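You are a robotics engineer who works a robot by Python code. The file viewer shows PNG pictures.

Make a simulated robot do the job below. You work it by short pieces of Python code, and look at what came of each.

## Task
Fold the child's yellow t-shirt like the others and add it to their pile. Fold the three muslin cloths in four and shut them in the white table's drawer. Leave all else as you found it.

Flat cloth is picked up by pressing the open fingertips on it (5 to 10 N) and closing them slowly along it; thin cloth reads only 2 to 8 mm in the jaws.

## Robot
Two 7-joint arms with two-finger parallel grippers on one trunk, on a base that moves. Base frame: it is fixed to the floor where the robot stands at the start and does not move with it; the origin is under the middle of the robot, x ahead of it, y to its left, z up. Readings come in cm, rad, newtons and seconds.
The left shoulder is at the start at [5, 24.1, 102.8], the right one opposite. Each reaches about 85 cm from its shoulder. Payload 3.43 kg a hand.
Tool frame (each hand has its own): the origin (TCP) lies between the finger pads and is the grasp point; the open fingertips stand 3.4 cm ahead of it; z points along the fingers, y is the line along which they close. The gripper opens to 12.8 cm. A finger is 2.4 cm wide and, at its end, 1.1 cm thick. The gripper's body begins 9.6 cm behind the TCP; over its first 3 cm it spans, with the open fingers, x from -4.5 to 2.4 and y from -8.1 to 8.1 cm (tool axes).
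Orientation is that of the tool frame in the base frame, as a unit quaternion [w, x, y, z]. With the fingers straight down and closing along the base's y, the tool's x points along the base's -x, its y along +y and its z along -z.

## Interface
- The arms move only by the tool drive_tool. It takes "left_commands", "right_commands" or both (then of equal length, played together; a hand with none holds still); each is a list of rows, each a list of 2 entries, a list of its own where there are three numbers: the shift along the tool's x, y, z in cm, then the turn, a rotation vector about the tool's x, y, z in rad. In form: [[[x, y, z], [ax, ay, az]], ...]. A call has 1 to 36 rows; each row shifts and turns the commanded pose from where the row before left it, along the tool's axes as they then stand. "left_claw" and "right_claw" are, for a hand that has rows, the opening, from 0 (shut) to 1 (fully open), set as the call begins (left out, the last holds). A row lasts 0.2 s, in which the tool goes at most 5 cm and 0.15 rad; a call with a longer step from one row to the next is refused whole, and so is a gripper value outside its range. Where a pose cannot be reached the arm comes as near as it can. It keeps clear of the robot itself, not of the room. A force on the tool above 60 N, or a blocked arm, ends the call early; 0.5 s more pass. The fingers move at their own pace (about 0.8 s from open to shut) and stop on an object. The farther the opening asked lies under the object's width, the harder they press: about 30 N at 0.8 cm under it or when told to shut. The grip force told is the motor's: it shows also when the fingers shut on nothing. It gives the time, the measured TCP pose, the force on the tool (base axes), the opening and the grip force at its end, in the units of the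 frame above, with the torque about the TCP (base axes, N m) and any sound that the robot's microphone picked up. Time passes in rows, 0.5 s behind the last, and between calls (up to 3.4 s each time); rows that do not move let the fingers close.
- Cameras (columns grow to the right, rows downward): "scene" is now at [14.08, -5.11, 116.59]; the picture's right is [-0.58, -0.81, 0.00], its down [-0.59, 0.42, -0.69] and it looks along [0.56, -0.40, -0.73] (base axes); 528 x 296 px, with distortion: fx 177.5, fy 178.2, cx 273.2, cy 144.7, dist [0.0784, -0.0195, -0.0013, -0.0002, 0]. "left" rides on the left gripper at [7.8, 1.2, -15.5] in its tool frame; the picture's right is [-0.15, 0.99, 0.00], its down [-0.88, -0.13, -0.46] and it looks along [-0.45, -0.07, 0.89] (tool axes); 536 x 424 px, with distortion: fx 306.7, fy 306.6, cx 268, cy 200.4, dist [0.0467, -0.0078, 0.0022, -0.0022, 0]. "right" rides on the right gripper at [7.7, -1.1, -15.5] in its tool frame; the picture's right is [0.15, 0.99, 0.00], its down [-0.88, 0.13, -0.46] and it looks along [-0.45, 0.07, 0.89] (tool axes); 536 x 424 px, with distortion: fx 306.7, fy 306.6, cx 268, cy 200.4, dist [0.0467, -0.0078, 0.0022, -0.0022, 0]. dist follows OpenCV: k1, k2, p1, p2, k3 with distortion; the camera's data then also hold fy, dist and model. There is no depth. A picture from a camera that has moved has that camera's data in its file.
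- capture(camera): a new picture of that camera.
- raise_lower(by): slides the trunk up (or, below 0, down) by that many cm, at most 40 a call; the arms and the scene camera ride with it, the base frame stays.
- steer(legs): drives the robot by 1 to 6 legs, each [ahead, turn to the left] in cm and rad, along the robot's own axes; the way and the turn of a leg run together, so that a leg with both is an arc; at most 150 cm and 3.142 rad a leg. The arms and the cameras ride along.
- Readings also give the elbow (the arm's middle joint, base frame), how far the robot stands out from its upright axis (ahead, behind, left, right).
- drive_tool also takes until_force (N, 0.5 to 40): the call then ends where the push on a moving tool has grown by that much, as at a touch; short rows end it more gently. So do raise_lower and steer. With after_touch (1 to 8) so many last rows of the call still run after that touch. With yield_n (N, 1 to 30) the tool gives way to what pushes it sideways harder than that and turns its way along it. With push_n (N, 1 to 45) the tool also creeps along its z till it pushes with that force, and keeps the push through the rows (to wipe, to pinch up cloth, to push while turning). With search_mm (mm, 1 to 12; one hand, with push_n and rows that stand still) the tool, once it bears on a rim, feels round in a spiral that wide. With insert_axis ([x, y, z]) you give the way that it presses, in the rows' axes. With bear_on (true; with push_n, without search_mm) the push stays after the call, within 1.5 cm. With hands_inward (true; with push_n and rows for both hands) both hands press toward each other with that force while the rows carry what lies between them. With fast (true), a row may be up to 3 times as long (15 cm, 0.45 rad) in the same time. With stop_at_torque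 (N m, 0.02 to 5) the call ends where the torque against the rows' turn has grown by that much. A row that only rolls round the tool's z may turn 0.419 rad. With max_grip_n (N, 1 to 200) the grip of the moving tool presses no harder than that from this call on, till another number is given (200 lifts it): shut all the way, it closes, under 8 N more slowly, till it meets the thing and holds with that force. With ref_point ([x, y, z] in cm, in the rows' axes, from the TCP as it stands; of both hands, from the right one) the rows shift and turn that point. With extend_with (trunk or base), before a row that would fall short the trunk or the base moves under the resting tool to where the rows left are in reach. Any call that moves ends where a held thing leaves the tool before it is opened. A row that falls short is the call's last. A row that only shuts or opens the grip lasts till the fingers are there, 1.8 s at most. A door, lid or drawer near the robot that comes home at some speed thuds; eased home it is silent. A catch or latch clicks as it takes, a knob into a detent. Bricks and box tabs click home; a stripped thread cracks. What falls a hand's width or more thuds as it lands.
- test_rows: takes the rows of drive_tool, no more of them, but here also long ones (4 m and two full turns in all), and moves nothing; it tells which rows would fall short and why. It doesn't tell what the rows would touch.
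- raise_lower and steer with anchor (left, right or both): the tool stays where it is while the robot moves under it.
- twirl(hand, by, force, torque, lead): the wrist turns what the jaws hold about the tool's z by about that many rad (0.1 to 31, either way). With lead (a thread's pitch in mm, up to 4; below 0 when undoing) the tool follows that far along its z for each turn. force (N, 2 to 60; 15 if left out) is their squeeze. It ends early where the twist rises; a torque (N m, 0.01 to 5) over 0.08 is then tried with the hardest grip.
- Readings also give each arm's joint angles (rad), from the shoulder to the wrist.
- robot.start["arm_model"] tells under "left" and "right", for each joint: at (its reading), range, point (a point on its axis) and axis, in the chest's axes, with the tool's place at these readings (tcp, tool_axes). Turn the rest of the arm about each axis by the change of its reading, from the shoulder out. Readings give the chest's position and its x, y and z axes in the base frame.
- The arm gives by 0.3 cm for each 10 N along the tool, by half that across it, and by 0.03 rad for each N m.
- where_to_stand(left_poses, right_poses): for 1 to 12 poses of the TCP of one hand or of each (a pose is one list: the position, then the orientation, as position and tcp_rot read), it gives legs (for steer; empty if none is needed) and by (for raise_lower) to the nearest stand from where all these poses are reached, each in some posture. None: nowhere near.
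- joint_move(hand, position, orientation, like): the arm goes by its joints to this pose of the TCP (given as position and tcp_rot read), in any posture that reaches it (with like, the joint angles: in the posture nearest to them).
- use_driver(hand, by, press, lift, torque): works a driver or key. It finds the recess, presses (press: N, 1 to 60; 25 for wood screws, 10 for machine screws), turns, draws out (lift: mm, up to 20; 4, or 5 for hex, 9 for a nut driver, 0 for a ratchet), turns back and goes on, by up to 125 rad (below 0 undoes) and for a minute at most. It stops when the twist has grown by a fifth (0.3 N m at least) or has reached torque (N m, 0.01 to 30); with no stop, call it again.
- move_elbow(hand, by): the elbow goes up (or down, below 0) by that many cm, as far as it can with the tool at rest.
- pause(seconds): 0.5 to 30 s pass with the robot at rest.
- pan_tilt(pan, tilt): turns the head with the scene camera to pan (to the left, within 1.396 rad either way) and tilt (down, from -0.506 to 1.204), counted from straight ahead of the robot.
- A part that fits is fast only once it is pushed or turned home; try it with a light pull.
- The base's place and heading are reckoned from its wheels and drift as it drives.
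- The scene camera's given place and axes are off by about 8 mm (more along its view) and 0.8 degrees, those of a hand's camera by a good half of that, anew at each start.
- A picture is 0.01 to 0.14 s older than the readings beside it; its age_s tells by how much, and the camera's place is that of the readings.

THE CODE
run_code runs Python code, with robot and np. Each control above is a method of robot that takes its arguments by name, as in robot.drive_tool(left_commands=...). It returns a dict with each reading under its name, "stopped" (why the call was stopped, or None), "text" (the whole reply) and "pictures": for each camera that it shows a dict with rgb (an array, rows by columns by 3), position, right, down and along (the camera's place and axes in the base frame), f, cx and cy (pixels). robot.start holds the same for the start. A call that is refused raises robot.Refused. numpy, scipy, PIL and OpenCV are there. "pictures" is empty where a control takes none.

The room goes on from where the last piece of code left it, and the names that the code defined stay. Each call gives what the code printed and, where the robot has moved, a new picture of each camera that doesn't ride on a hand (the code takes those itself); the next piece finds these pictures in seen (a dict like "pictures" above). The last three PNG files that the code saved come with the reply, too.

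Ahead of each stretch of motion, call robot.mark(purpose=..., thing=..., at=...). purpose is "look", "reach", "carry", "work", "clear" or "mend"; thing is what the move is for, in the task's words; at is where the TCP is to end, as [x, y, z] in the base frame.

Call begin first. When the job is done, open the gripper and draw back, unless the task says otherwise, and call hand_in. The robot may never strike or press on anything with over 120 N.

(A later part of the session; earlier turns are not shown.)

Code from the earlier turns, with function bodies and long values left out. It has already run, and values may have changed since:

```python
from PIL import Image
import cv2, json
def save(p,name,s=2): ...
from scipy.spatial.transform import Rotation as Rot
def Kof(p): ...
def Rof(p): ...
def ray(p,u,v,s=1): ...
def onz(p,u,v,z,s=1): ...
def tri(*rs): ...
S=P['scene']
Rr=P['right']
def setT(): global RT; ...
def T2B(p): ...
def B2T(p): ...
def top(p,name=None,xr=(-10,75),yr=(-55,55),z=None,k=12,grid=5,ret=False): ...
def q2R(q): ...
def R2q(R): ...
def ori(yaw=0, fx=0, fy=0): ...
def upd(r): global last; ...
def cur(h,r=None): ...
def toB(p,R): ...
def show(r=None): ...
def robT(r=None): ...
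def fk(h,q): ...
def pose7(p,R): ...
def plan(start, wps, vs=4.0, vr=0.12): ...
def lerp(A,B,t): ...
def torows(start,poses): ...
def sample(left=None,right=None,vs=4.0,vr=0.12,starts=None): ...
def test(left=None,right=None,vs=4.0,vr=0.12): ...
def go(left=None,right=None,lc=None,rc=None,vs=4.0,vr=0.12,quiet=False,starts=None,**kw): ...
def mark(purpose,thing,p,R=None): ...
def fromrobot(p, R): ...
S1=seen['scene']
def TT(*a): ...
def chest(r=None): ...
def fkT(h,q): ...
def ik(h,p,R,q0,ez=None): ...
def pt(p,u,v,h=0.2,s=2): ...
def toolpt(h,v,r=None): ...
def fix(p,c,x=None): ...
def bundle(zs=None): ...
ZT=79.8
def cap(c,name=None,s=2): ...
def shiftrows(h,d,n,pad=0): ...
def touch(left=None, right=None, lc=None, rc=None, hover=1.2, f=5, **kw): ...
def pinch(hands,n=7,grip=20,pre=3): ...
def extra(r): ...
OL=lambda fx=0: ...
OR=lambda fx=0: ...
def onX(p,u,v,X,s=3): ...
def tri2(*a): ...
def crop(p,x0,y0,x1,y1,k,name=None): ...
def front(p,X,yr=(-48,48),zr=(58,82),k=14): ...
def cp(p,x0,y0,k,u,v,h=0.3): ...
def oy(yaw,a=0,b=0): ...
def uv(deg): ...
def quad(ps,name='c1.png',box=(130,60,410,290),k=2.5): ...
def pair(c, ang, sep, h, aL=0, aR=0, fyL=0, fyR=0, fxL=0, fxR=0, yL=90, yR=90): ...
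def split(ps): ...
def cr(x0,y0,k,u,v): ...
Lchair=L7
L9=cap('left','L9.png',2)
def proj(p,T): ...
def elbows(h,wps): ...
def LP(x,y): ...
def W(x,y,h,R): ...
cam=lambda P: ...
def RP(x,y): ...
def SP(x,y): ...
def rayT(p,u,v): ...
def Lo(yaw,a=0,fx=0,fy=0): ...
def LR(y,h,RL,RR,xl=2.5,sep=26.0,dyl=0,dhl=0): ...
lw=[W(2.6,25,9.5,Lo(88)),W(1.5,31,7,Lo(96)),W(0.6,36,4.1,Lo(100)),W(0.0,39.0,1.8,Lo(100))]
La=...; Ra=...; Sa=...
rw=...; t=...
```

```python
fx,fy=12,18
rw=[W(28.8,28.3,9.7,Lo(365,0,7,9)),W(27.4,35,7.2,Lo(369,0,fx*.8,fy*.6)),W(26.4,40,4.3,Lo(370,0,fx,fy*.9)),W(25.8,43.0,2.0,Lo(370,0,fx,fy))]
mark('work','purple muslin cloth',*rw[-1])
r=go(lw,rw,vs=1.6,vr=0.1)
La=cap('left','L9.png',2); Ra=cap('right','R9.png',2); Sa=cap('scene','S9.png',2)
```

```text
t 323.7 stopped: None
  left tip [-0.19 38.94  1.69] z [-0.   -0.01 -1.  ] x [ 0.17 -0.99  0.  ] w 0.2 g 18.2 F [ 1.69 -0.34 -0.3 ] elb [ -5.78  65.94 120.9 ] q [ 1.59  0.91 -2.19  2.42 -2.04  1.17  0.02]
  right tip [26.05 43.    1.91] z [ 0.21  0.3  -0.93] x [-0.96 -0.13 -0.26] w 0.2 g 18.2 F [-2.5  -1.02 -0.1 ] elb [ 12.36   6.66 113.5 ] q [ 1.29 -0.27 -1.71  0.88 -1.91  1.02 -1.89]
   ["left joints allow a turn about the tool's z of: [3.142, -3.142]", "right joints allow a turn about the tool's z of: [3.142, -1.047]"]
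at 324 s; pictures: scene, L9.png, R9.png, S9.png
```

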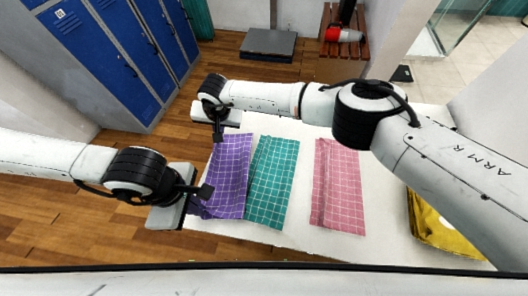

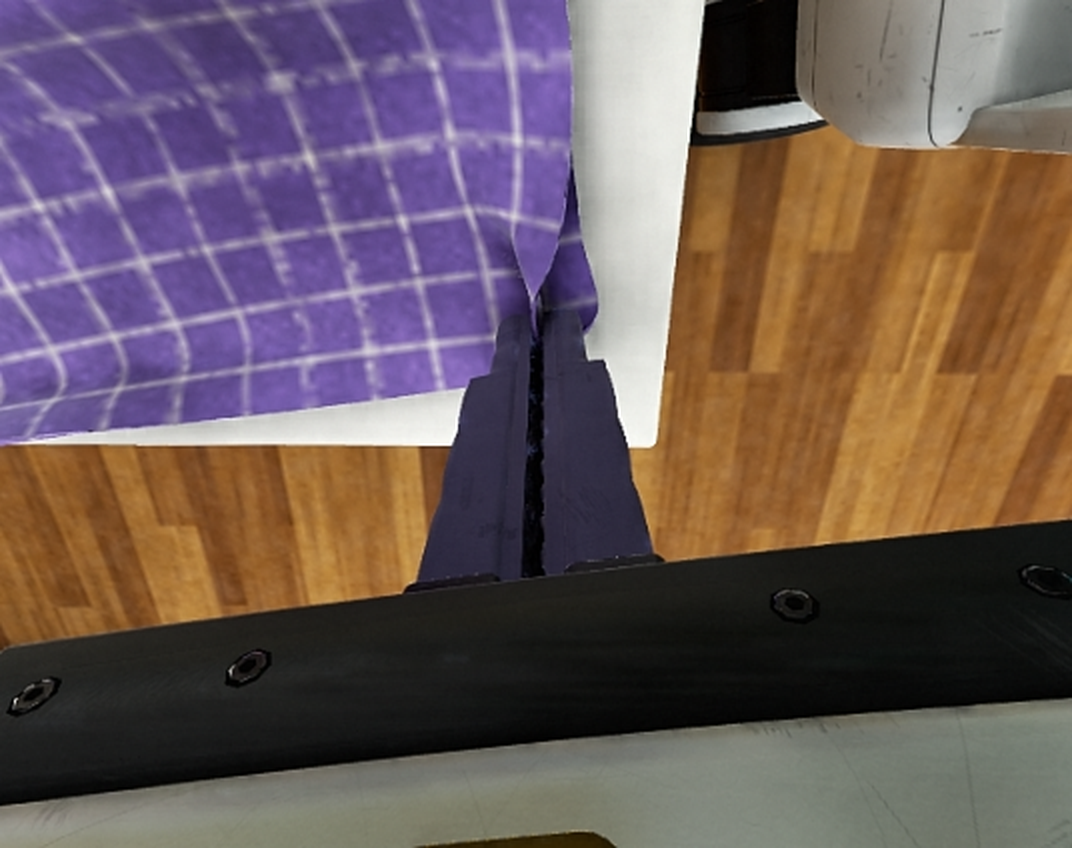

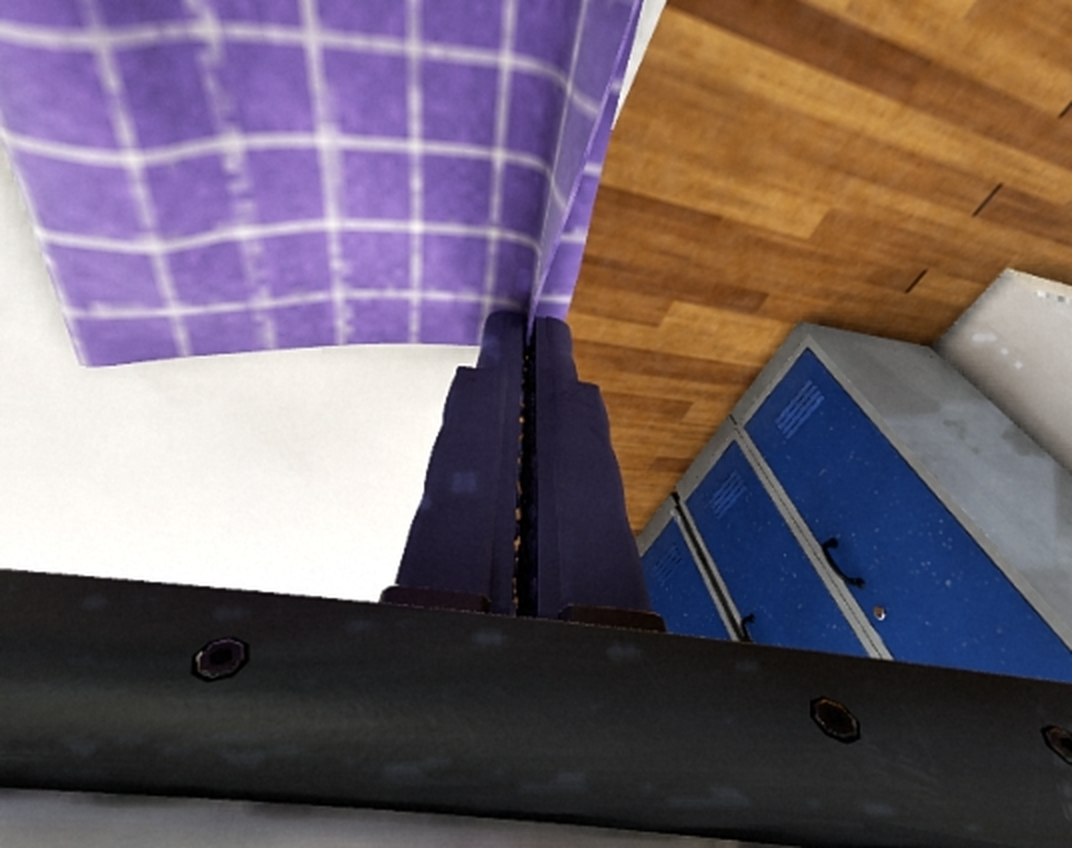

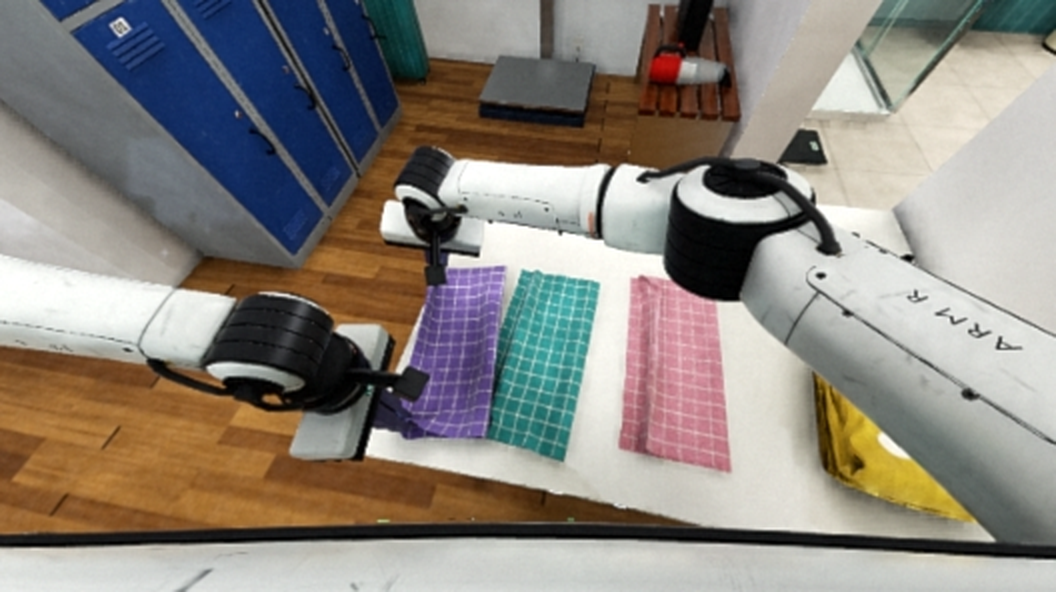

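```python
lw=[W(-0.1,39.0,1.3,Lo(100)),W(-0.1,39.0,1.2,Lo(100))]
rw=[W(25.9,43.1,1.6,Lo(370,0,fx,fy)),W(25.9,43.1,1.55,Lo(370,0,fx,fy))]
mark('clear','purple muslin cloth',np.array([25.6,45.3,5]),rw[0][1])
lrows=shiftrows('left',[0,0,-0.45],1,2)+shiftrows('left',[-1.6,-0.3,0],2)+shiftrows('left',[0.6,0,4],2)
rrows=shiftrows('right',[-0.1,0.1,-0.3],1,2)+shiftrows('right',[-0.3,2.0,0],2)+shiftrows('right',[0,-0.5,4],2)
t=robot.test_rows(left_commands=lrows,right_commands=rrows); print(t['text'])
if 'every row' in t['text']:
    r=upd(robot.drive_tool(left_commands=lrows,right_commands=rrows,left_claw=2.2/12.8,right_claw=2.2/12.8)); show()
    La=cap('left','L9.png',2); Ra=cap('right','R9.png',2); Sa=cap('scene','S9.png',2)
```

```text
right hand would fall short: row 4, 5 (row 4: the arm would meet the robot's body; short by 0.5 cm and 0.0 rad; the last pose is in reach with the trunk moved by -5.0 cm; with extend_with the robot looks for a place from which the rows are in reach)
at 324 s; pictures: scene
```

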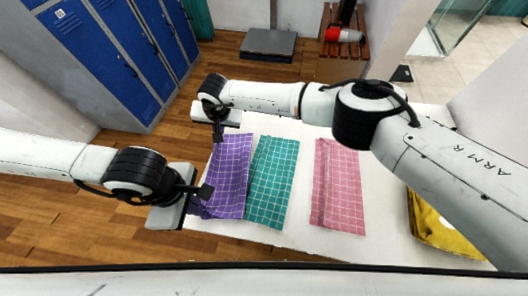

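```python
def wrows(h,wps,st=None):
    return torows(st or cur(h),wps)
R1_=Lo(370,0,fx,fy); R2_=Lo(370,0,fx,fy+3); R3_=Lo(370,0,fx,fy+6)
rws=[W(25.9,43.1,1.65,R1_)]*3+[W(25.8,44.1,1.7,R2_),W(25.6,45.1,1.75,R3_),W(25.6,44.8,3.7,R3_),W(25.6,44.2,6,R3_)]
lws=[W(-0.1,39.0,1.25,Lo(100))]*3+[W(-0.9,38.85,1.25,Lo(100)),W(-1.7,38.7,1.25,Lo(100)),W(-1.4,38.7,3.5,Lo(100)),W(-1,38.7,6,Lo(100))]
lrows,rrows=wrows('left',lws),wrows('right',rws)
t=robot.test_rows(left_commands=lrows,right_commands=rrows); print(t['text'])
if 'every row' in t['text']:
    r=upd(robot.drive_tool(left_commands=lrows,right_commands=rrows,left_claw=2.2/12.8,right_claw=2.2/12.8)); show()
    La=cap('left','L9.png',2); Ra=cap('right','R9.png',2); Sa=cap('scene','S9.png',2)
```

```text
every row is in reach
t 325.6 stopped: None
  left tip [-0.93 38.67  6.04] z [-0.  0. -1.] x [ 0.17 -0.98 -0.  ] w 2.2 g 0.0 F [0.52 0.56 0.7 ] elb [ -6.52  66.37 122.8 ] q [ 1.68  0.94 -2.11  2.51 -1.91  1.26  0.04]
  right tip [25.63 44.12  6.03] z [ 0.2   0.41 -0.89] x [-0.96 -0.11 -0.27] w 2.2 g 0.0 F [-0.04 -0.89 -1.3 ] elb [ 14.04   4.13 114.8 ] q [ 1.34 -0.18 -1.66  1.06 -1.91  0.98 -1.82]
at 326 s; pictures: scene, L9.png, R9.png, S9.png
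```

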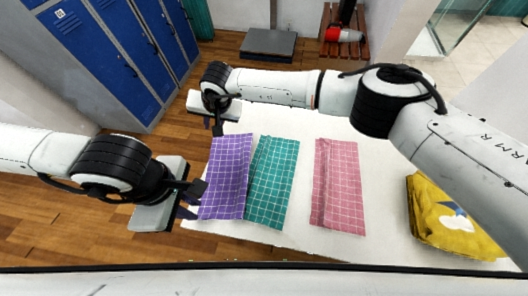

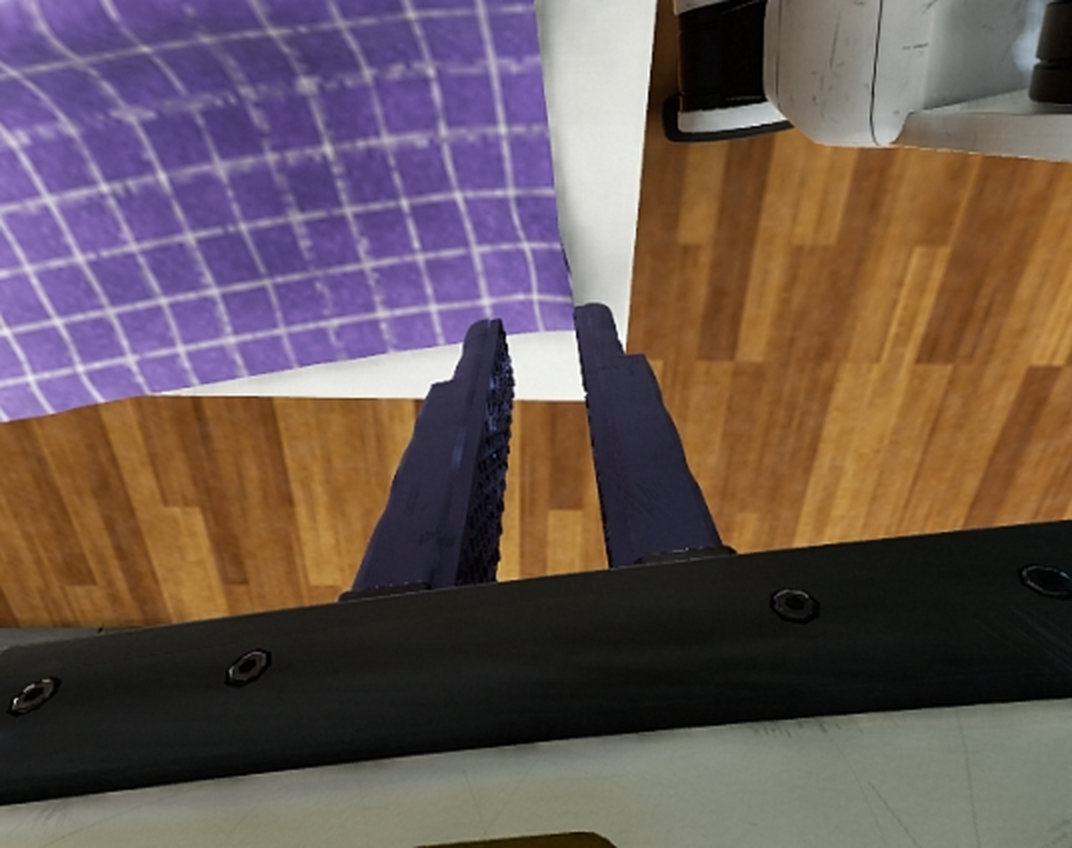

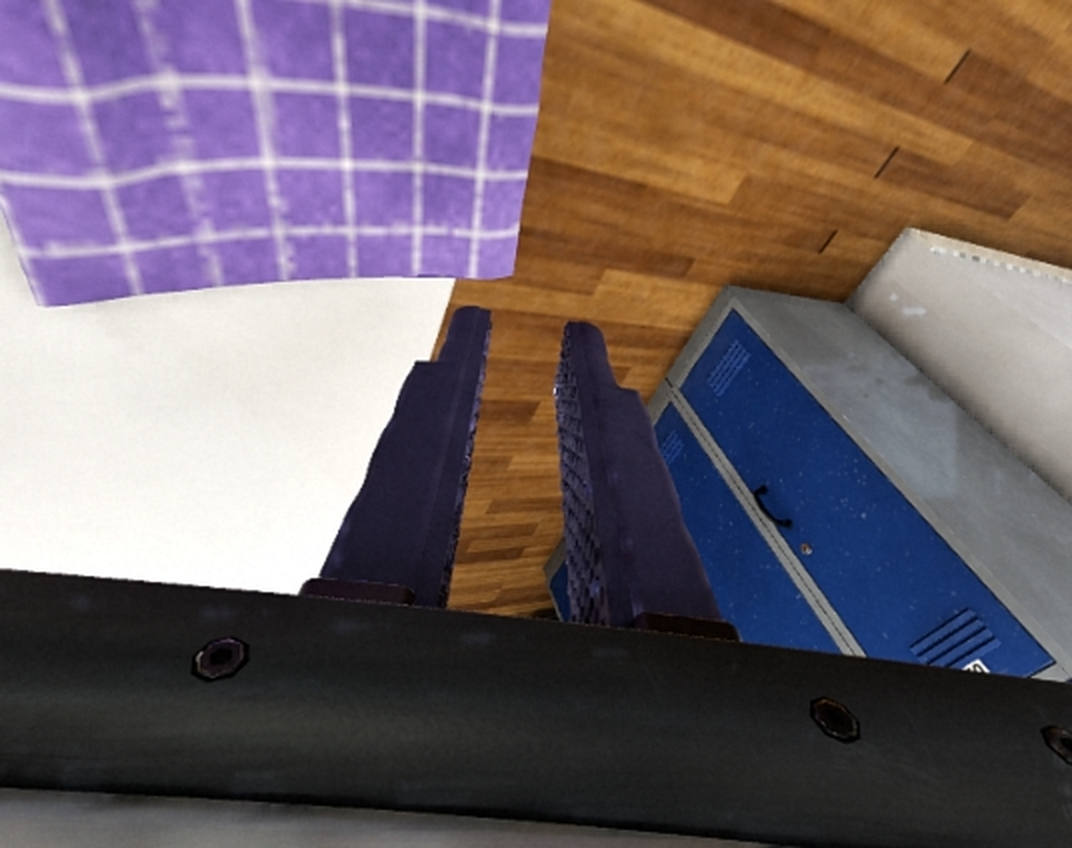

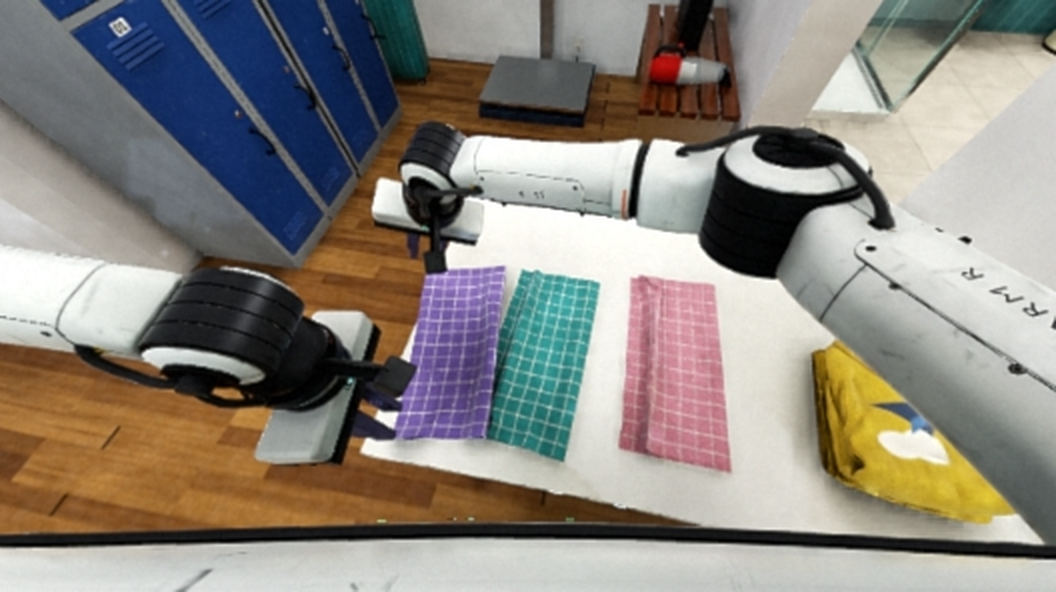

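```python
Sstr=cap('scene'); top(Sstr,'t1.png',xr=(-8,40),yr=(-20,50),k=15)
save(S,'c1.png',2); save(S1,'c2.png',2)
for k in ['S','S1','S2','L','Rr','L2','R2','L3','R3','L5','R4','St2','Lchair']:
    p_=globals()[k]; print(k,np.round(B2T(p_['position'])),np.round(proj(p_,(-3,1.5,-8.8))))
```

```text
S [-45.  15. 117.] [287. 144.  63.]
S1 [-45.  15. 127.] [285. 162.  70.]
S2 [ -8.   6. 125.] [291. 240.  48.]
L [-27.  29. 102.] [-37. 197.  34.]
Rr [-22. -16. 101.] [303. 278.  38.]
L2 [ -5.  35. 117.] [-10.  20.  40.]
R2 [ -4. -20. 117.] [444.   7.  39.]
L3 [ -4.  43. 117.] [-69.  34.  41.]
R3 [ -5. -12. 117.] [380.   2.  39.]
L5 [ -1.  16. 101.] [92. 34. 27.]
R4 [ 18.  16. 111.] [ 190. -106.   13.]
St2 [ -8.  13. 134.] [309. 237.  56.]
Lchair [ 18.  10. 105.] [287.  70.  37.]
at 326 s; pictures: t1.png, c1.png, c2.png
```

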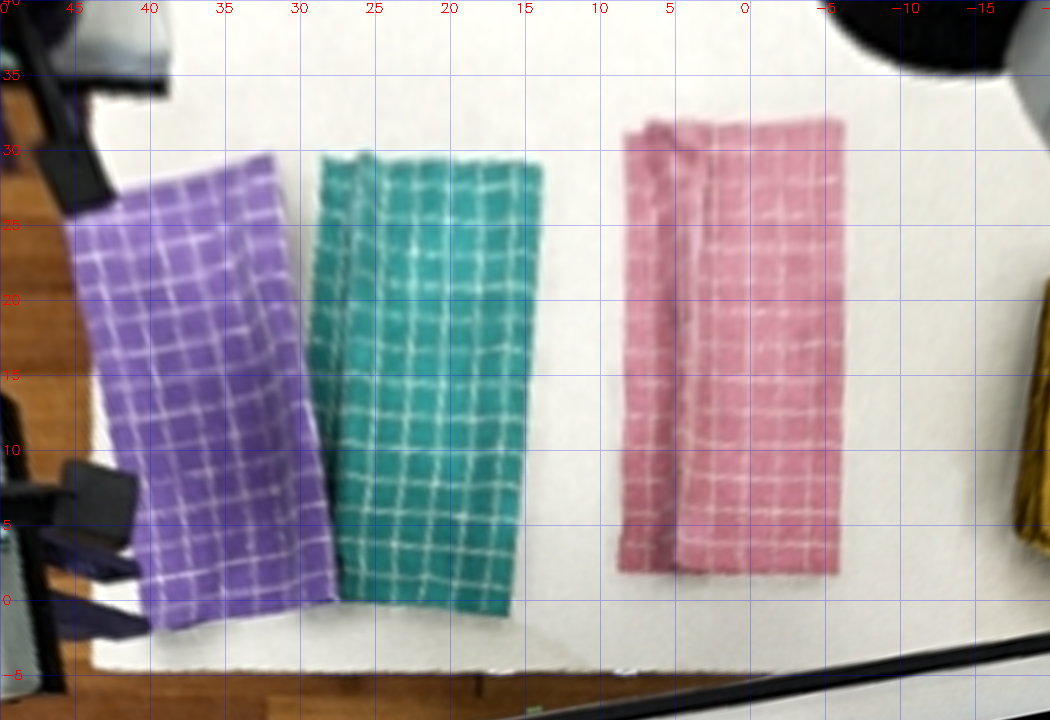

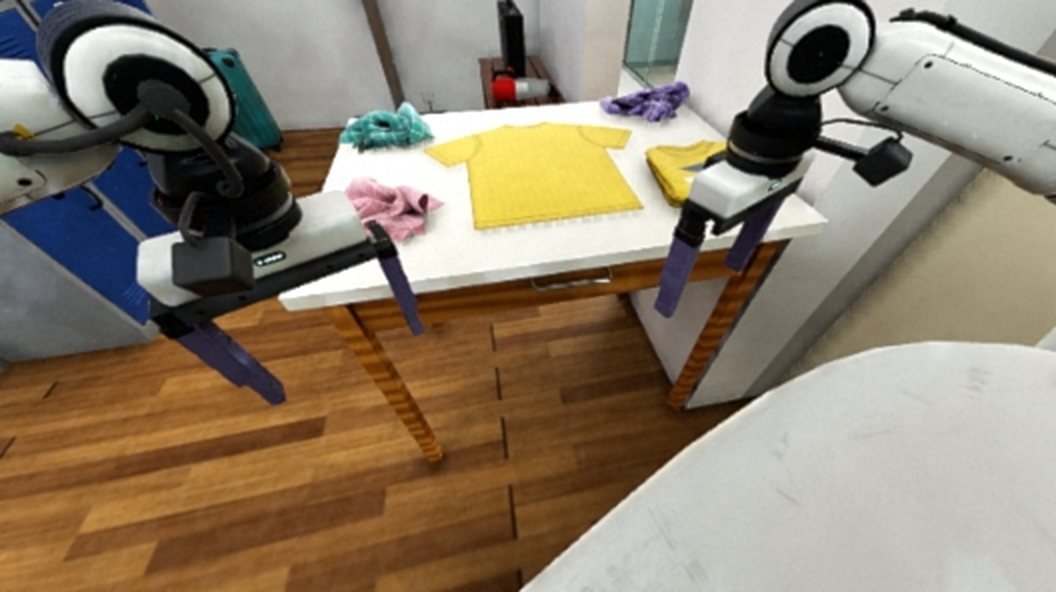

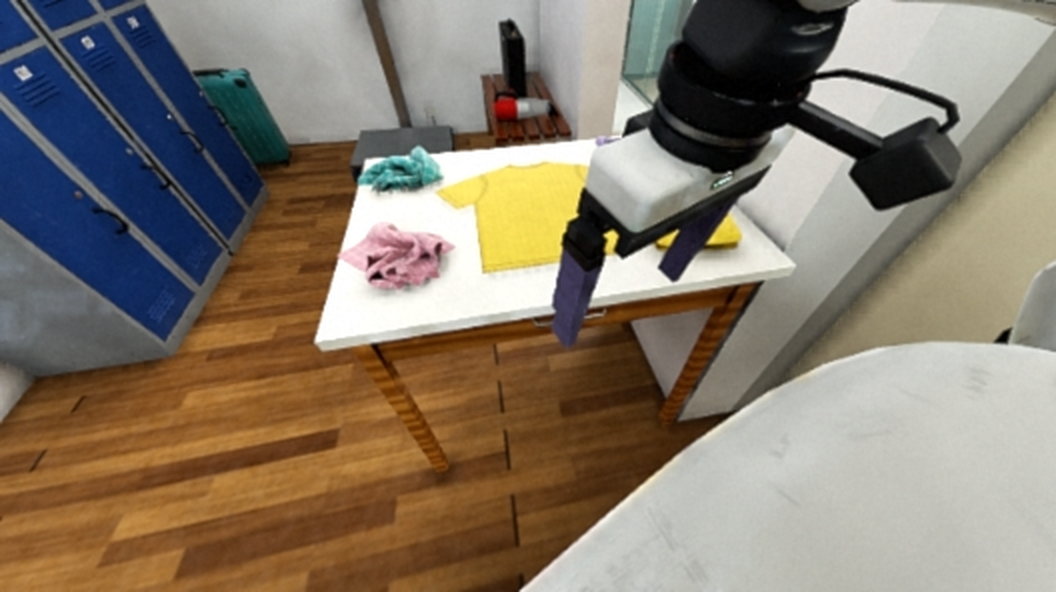

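```python
def projB(p,W):
    c=(W-p['position'])@Rof(p); x,y=c[:,0]/c[:,2],c[:,1]/c[:,2]; r2=x*x+y*y; k1,k2,p1,p2,k3=p['dist']; rad=1+k1*r2+k2*r2*r2
    return np.c_[(x*rad+2*p1*x*y+p2*(r2+2*x*x))*p['f']+p['cx'],(y*rad+p1*(r2+2*y*y)+2*p2*x*y)*p.get('fy',p['f'])+p['cy']]
keys=['L5','L6','L7','R6','Lchair','L9','L10','Lt2','Lt3','Lteal1','L2','R4']
ims=[]
for k in keys:
    im=np.ascontiguousarray(globals()[k]['rgb'][:330].copy()); cv2.putText(im,k,(5,25),0,.8,(255,0,0),2); ims.append(im)
Image.fromarray(np.vstack([np.hstack(ims[i:i+3]) for i in range(0,12,3)])).save('c1.png')
print(robot.start['text'][:3000])
```

```text
time_s: 0.0
left_position: [44.02, -0.92, 86.18]
left_tcp_rot: [0.0, 0.0, 1.0, 0.0]
left_contact_force: [0.0, 0.0, 0.0]
left_wrist_torque: [0.0, 0.0, 0.0]
left_width: 12.8
left_grasp_force: 0.2
left_joint angles: [1.662, 0.18, -1.463, 1.524, -1.485, 1.698, -1.787]
left_elbow: [35.7, 27.7, 105.8]
right_position: [29.35, -41.47, 85.02]
right_tcp_rot: [0.0, 0.001, 1.0, 0.001]
right_contact_force: [0.0, 0.0, 0.0]
right_wrist_torque: [0.0, 0.0, 0.0]
right_width: 12.8
right_grasp_force: 0.0
right_joint angles: [-0.848, 1.435, 1.121, 2.229, 1.667, -1.836, 0.559]
right_elbow: [3.8, -55.1, 100.5]
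trunk travel left (down, up): [-19.9, 20.2]
robot x, y, heading: [-0.12, -0.14, -0.0]
stands out: [48.0, 28.0, 33.0, 61.0]
chest position: [0.0, 0.0, 102.78]
chest axes: [[1.0, 0.0, 0.0], [0.0, 1.0, 0.0], [0.0, 0.0, 1.0]]
head pan, tilt: [-0.625, 0.812]
at 326 s; pictures: c1.png
```

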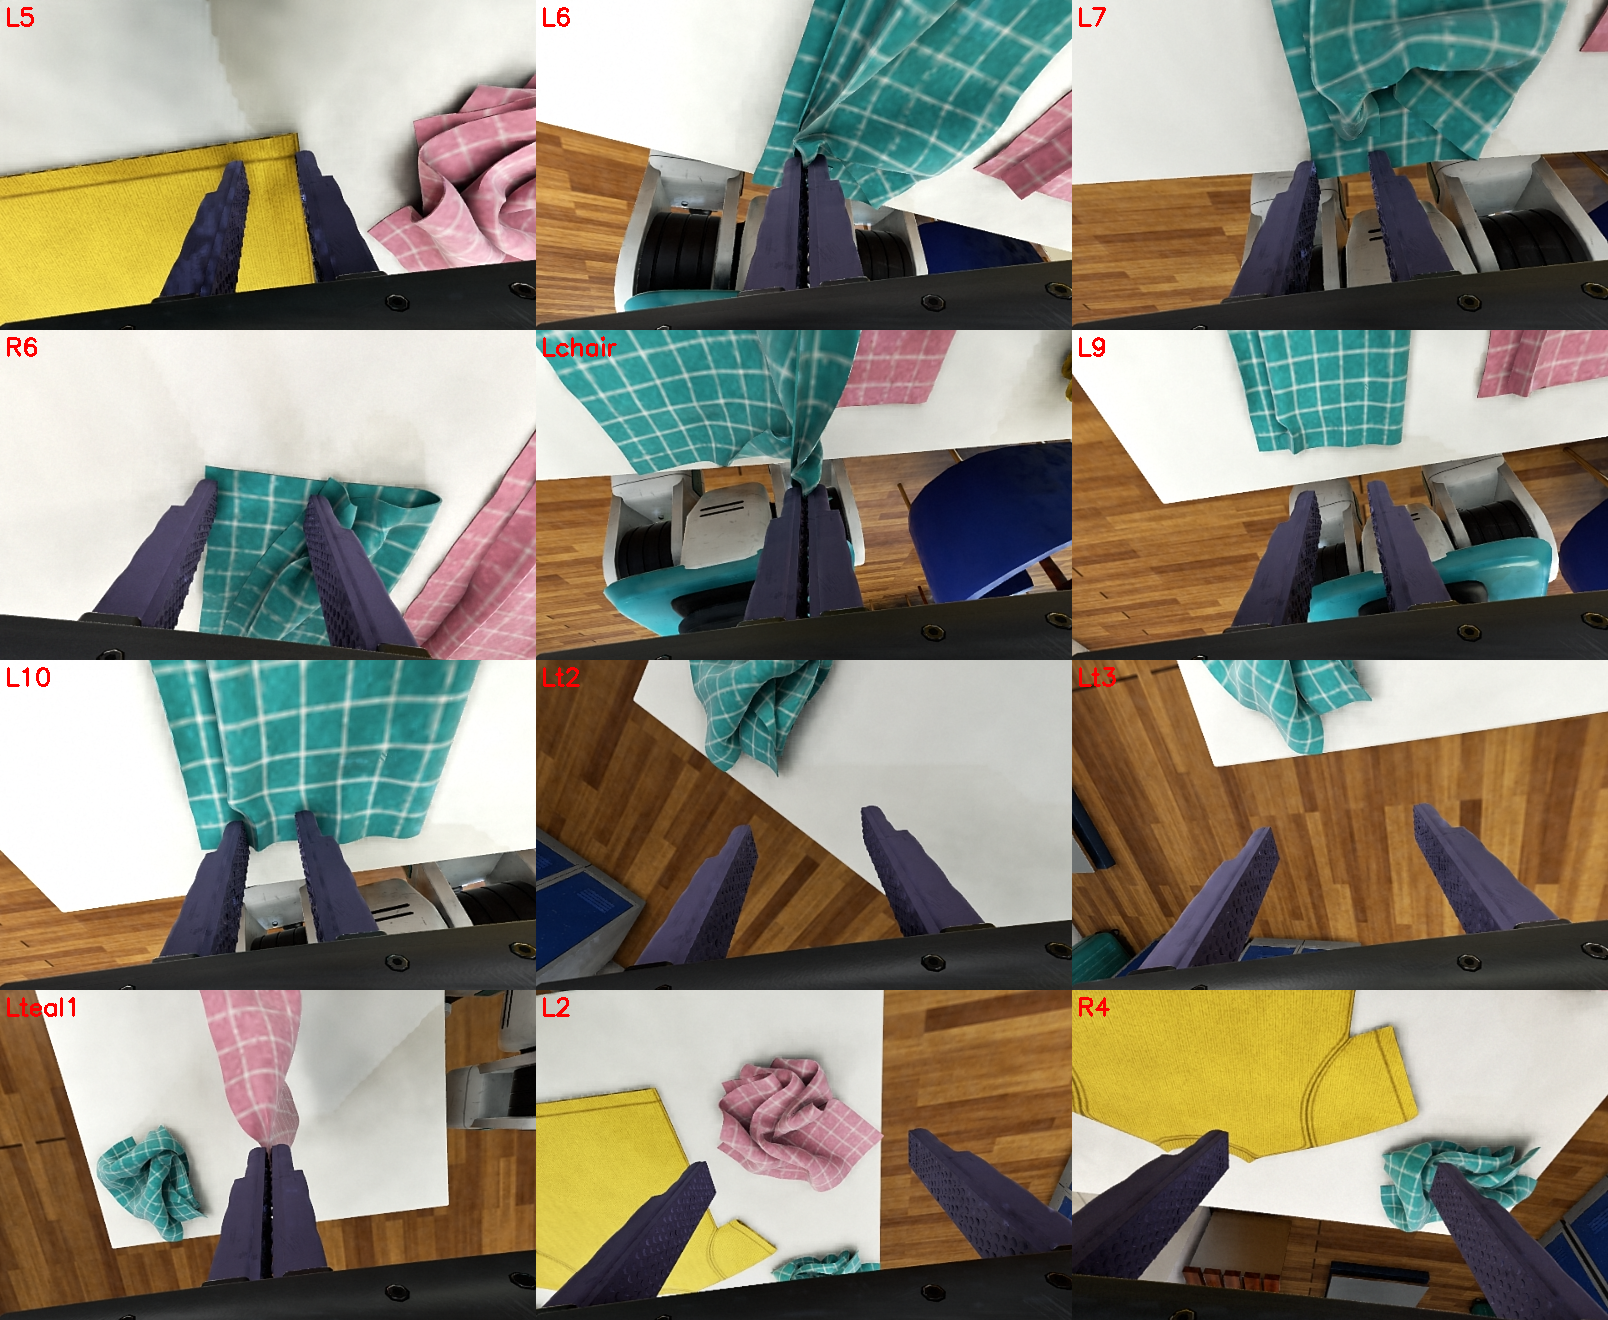

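```python
c,hd,_=robT(); Rr_=Rot.from_euler('z',-hd)
def rob(P): return np.round(Rr_.apply([P[0]-c[0],P[1]-c[1],P[2]+ZT]),1)
crop(Lchair,50,120,350,320,4,'c1.png'); crop(L9,200,120,500,320,4,'c2.png')
for a,b in [((317,213),(476,213)),((164,180),(338,184)),((143,305-12),(288,280))]:
    P,e=tri2((Lchair,*a,1),(L9,*b,1)); print(rob(P),e)
```

```text
[  4.5 -16.9  83.8] [0.15, 0.15]
[16.1 -1.5 84.3] [0.68, 0.68]
[ 6.4  6.  89.9] [1.17, 1.17]
at 326 s; pictures: c1.png, c2.png
```

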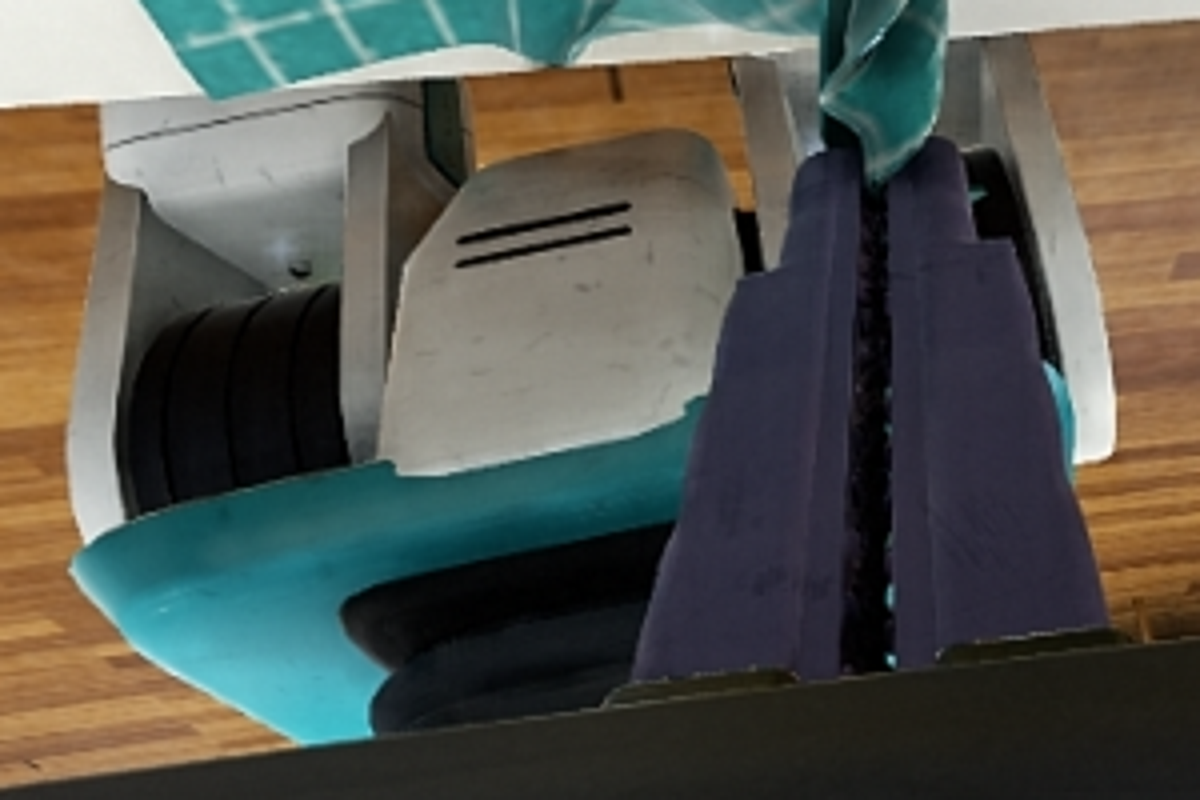

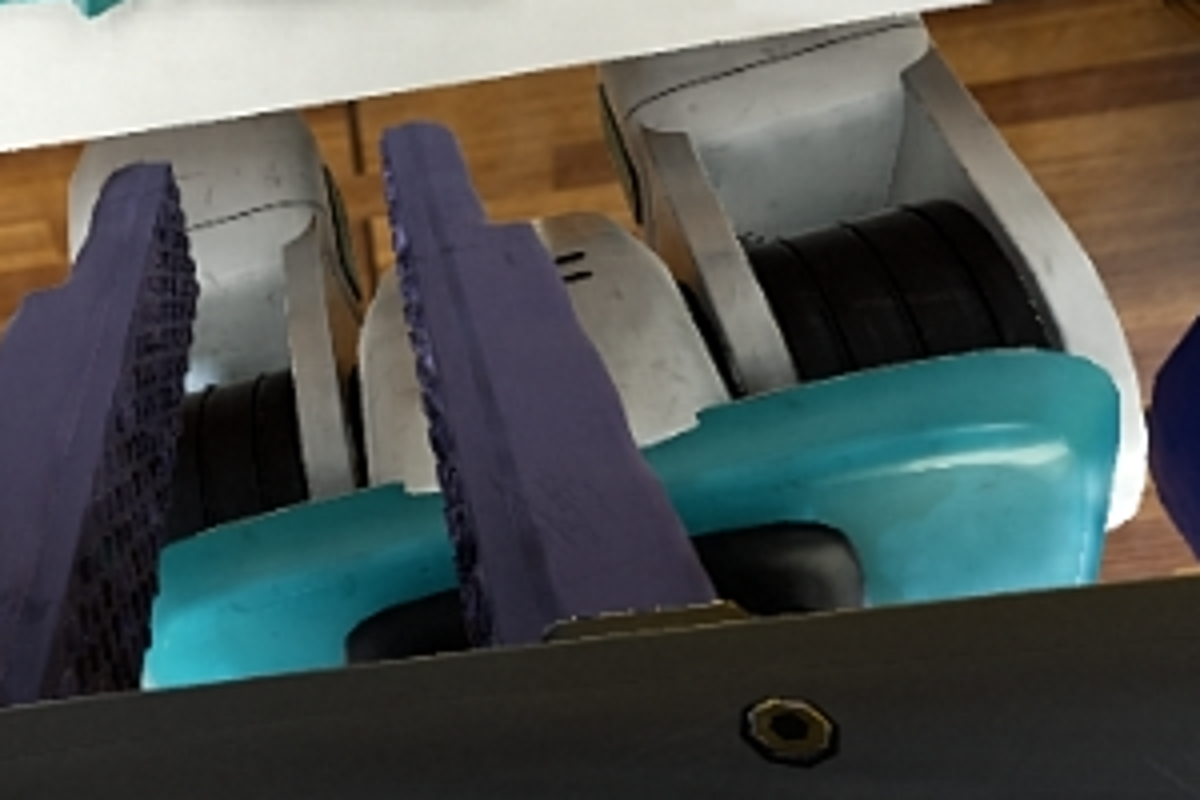

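```python
A_=lambda x,y:(Lchair,50+x/4,120+y/4,1); B_=lambda x,y:(L9,200+x/4,120+y/4,1)
for n_,a,b in [('L frame',(348,148),(285,247)),('L seam',(420,100),(318,203)),('pelvis tip',(690,130),(590,212)),('slit',(630,205),(583,255)),('R frame',(735,62),(640,128)),('teal notch L',(392,462),(403,483)),('teal notch R',(700,397),(697,412)),('R outer',(1110,455),(1135,515))]:
    P,e=tri2(A_(*a),B_(*b)); print(n_,rob(P),e)
Ln=cap('left','L9.png',2)
```

```text
L frame [ 5.5  8.2 67.9] [0.02, 0.02]
L seam [ 3.4  6.7 63.1] [0.35, 0.35]
pelvis tip [ 2.4 -4.8 67.4] [0.06, 0.06]
slit [ 7.2 -3.3 75.4] [0.04, 0.04]
R frame [ 6.  -7.4 67.7] [0.22, 0.22]
teal notch L [ 7.5  4.4 84.2] [0.04, 0.04]
teal notch R [ 6.6 -5.  83.4] [0.03, 0.03]
R outer [ -4.1 -19.   83.1] [0.09, 0.09]
at 326 s; pictures: L9.png
```

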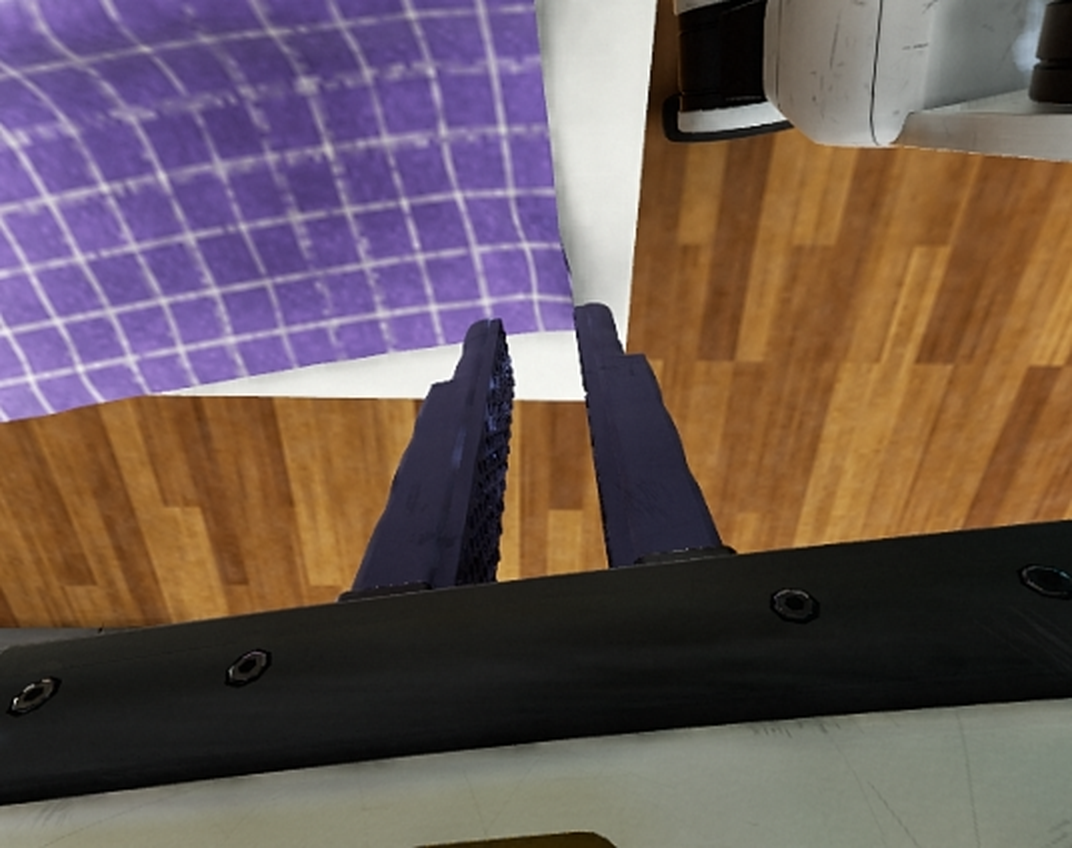

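```python
mark('reach',"white table's drawer",np.array([-3,1.5,-8.8]))
r=upd(robot.steer(legs=[[-34.3,-0.22]])); show(); print(robT(), r['stopped'])
Sd=cap('scene','S9.png',2); Ld=cap('left','L9.png',1); Rd=cap('right','R9.png',1)
```

```text
t 328.1 stopped: None
  left tip [-30.66  31.22   6.02] z [-0.  0. -1.] x [-0.04 -1.   -0.  ] w 2.2 g 0.1 F [ 2.17 -1.65 -0.7 ] elb [-30.07  59.5  122.8 ] q [ 1.68  0.94 -2.11  2.51 -1.91  1.26  0.04]
  right tip [-3.53 30.84  6.05] z [ 0.28  0.35 -0.89] x [-0.96  0.1  -0.27] w 2.2 g 0.0 F [-1.41 -0.52 -1.5 ] elb [-23.42  -5.72 114.8 ] q [ 1.34 -0.18 -1.66  1.06 -1.91  0.98 -1.82]
(array([-57.52,  12.79]), -0.04400000000000004, 121.75) None
at 328 s; pictures: scene, S9.png, L9.png, R9.png
```

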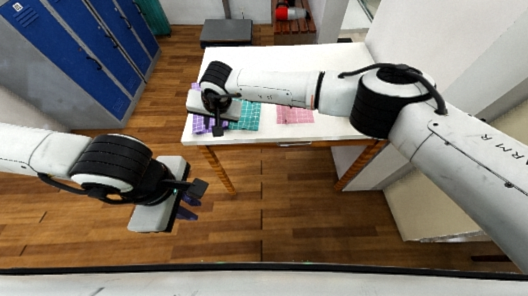

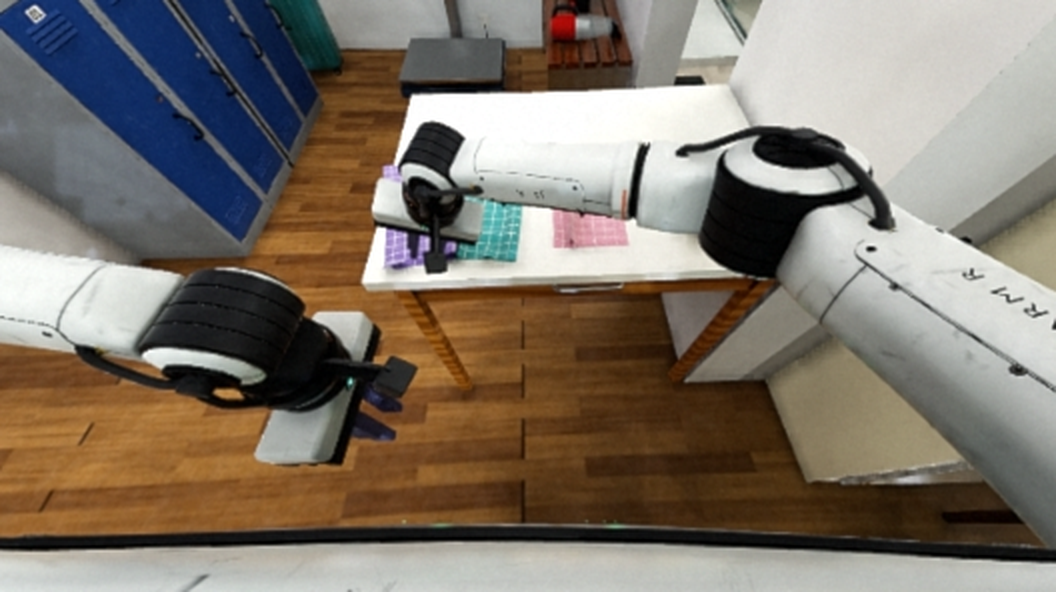

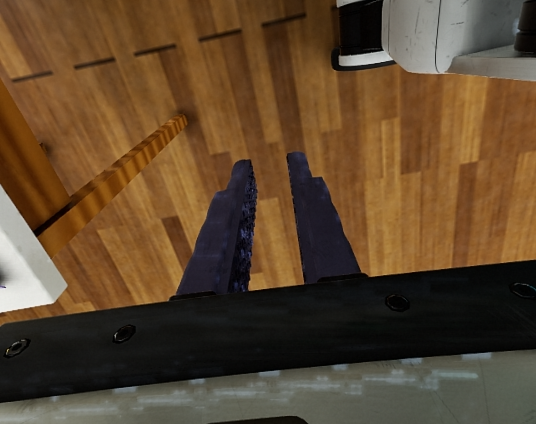

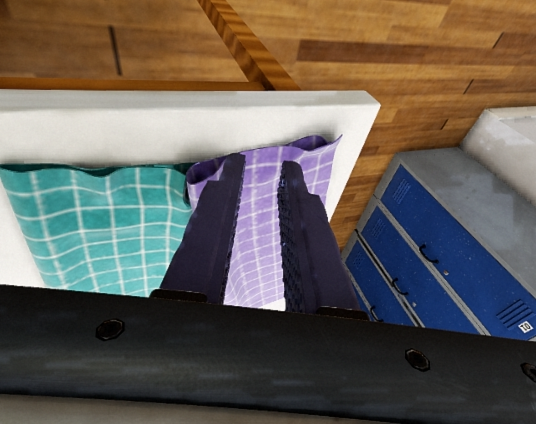

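```python
print('corner R',pt(Rd,381,104,0.22,1),'edge',pt(Rd,20,107,0.22,1),'scene',pt(Sd,364,283,0.22),pt(Sd,412,96,0.22),pt(Sd,729,85,0.22),'left',pt(Ld,66,283,0.22,1),pt(Ld,66,283,-3,1))
ims=[np.array(crop(Sd,265,130,325,160,14)),np.array(crop(S,257,125,317,155,14)),np.array(crop(S1,255,145,315,175,14))]
Image.fromarray(np.clip((np.vstack(ims)/255.)**.7*280,0,255).astype(np.uint8)).save('c1.png')
crop(Rr,230,200,380,340,6,'c2.png')
```

```text
corner R [-5.04 43.41] edge [-5.25 18.17] scene [-5.07 42.98] [54.19 43.3 ] [ 54.47 -41.22] left [-7.66 41.14] [-4.49 43.42]
at 328 s; pictures: c1.png, c2.png
```

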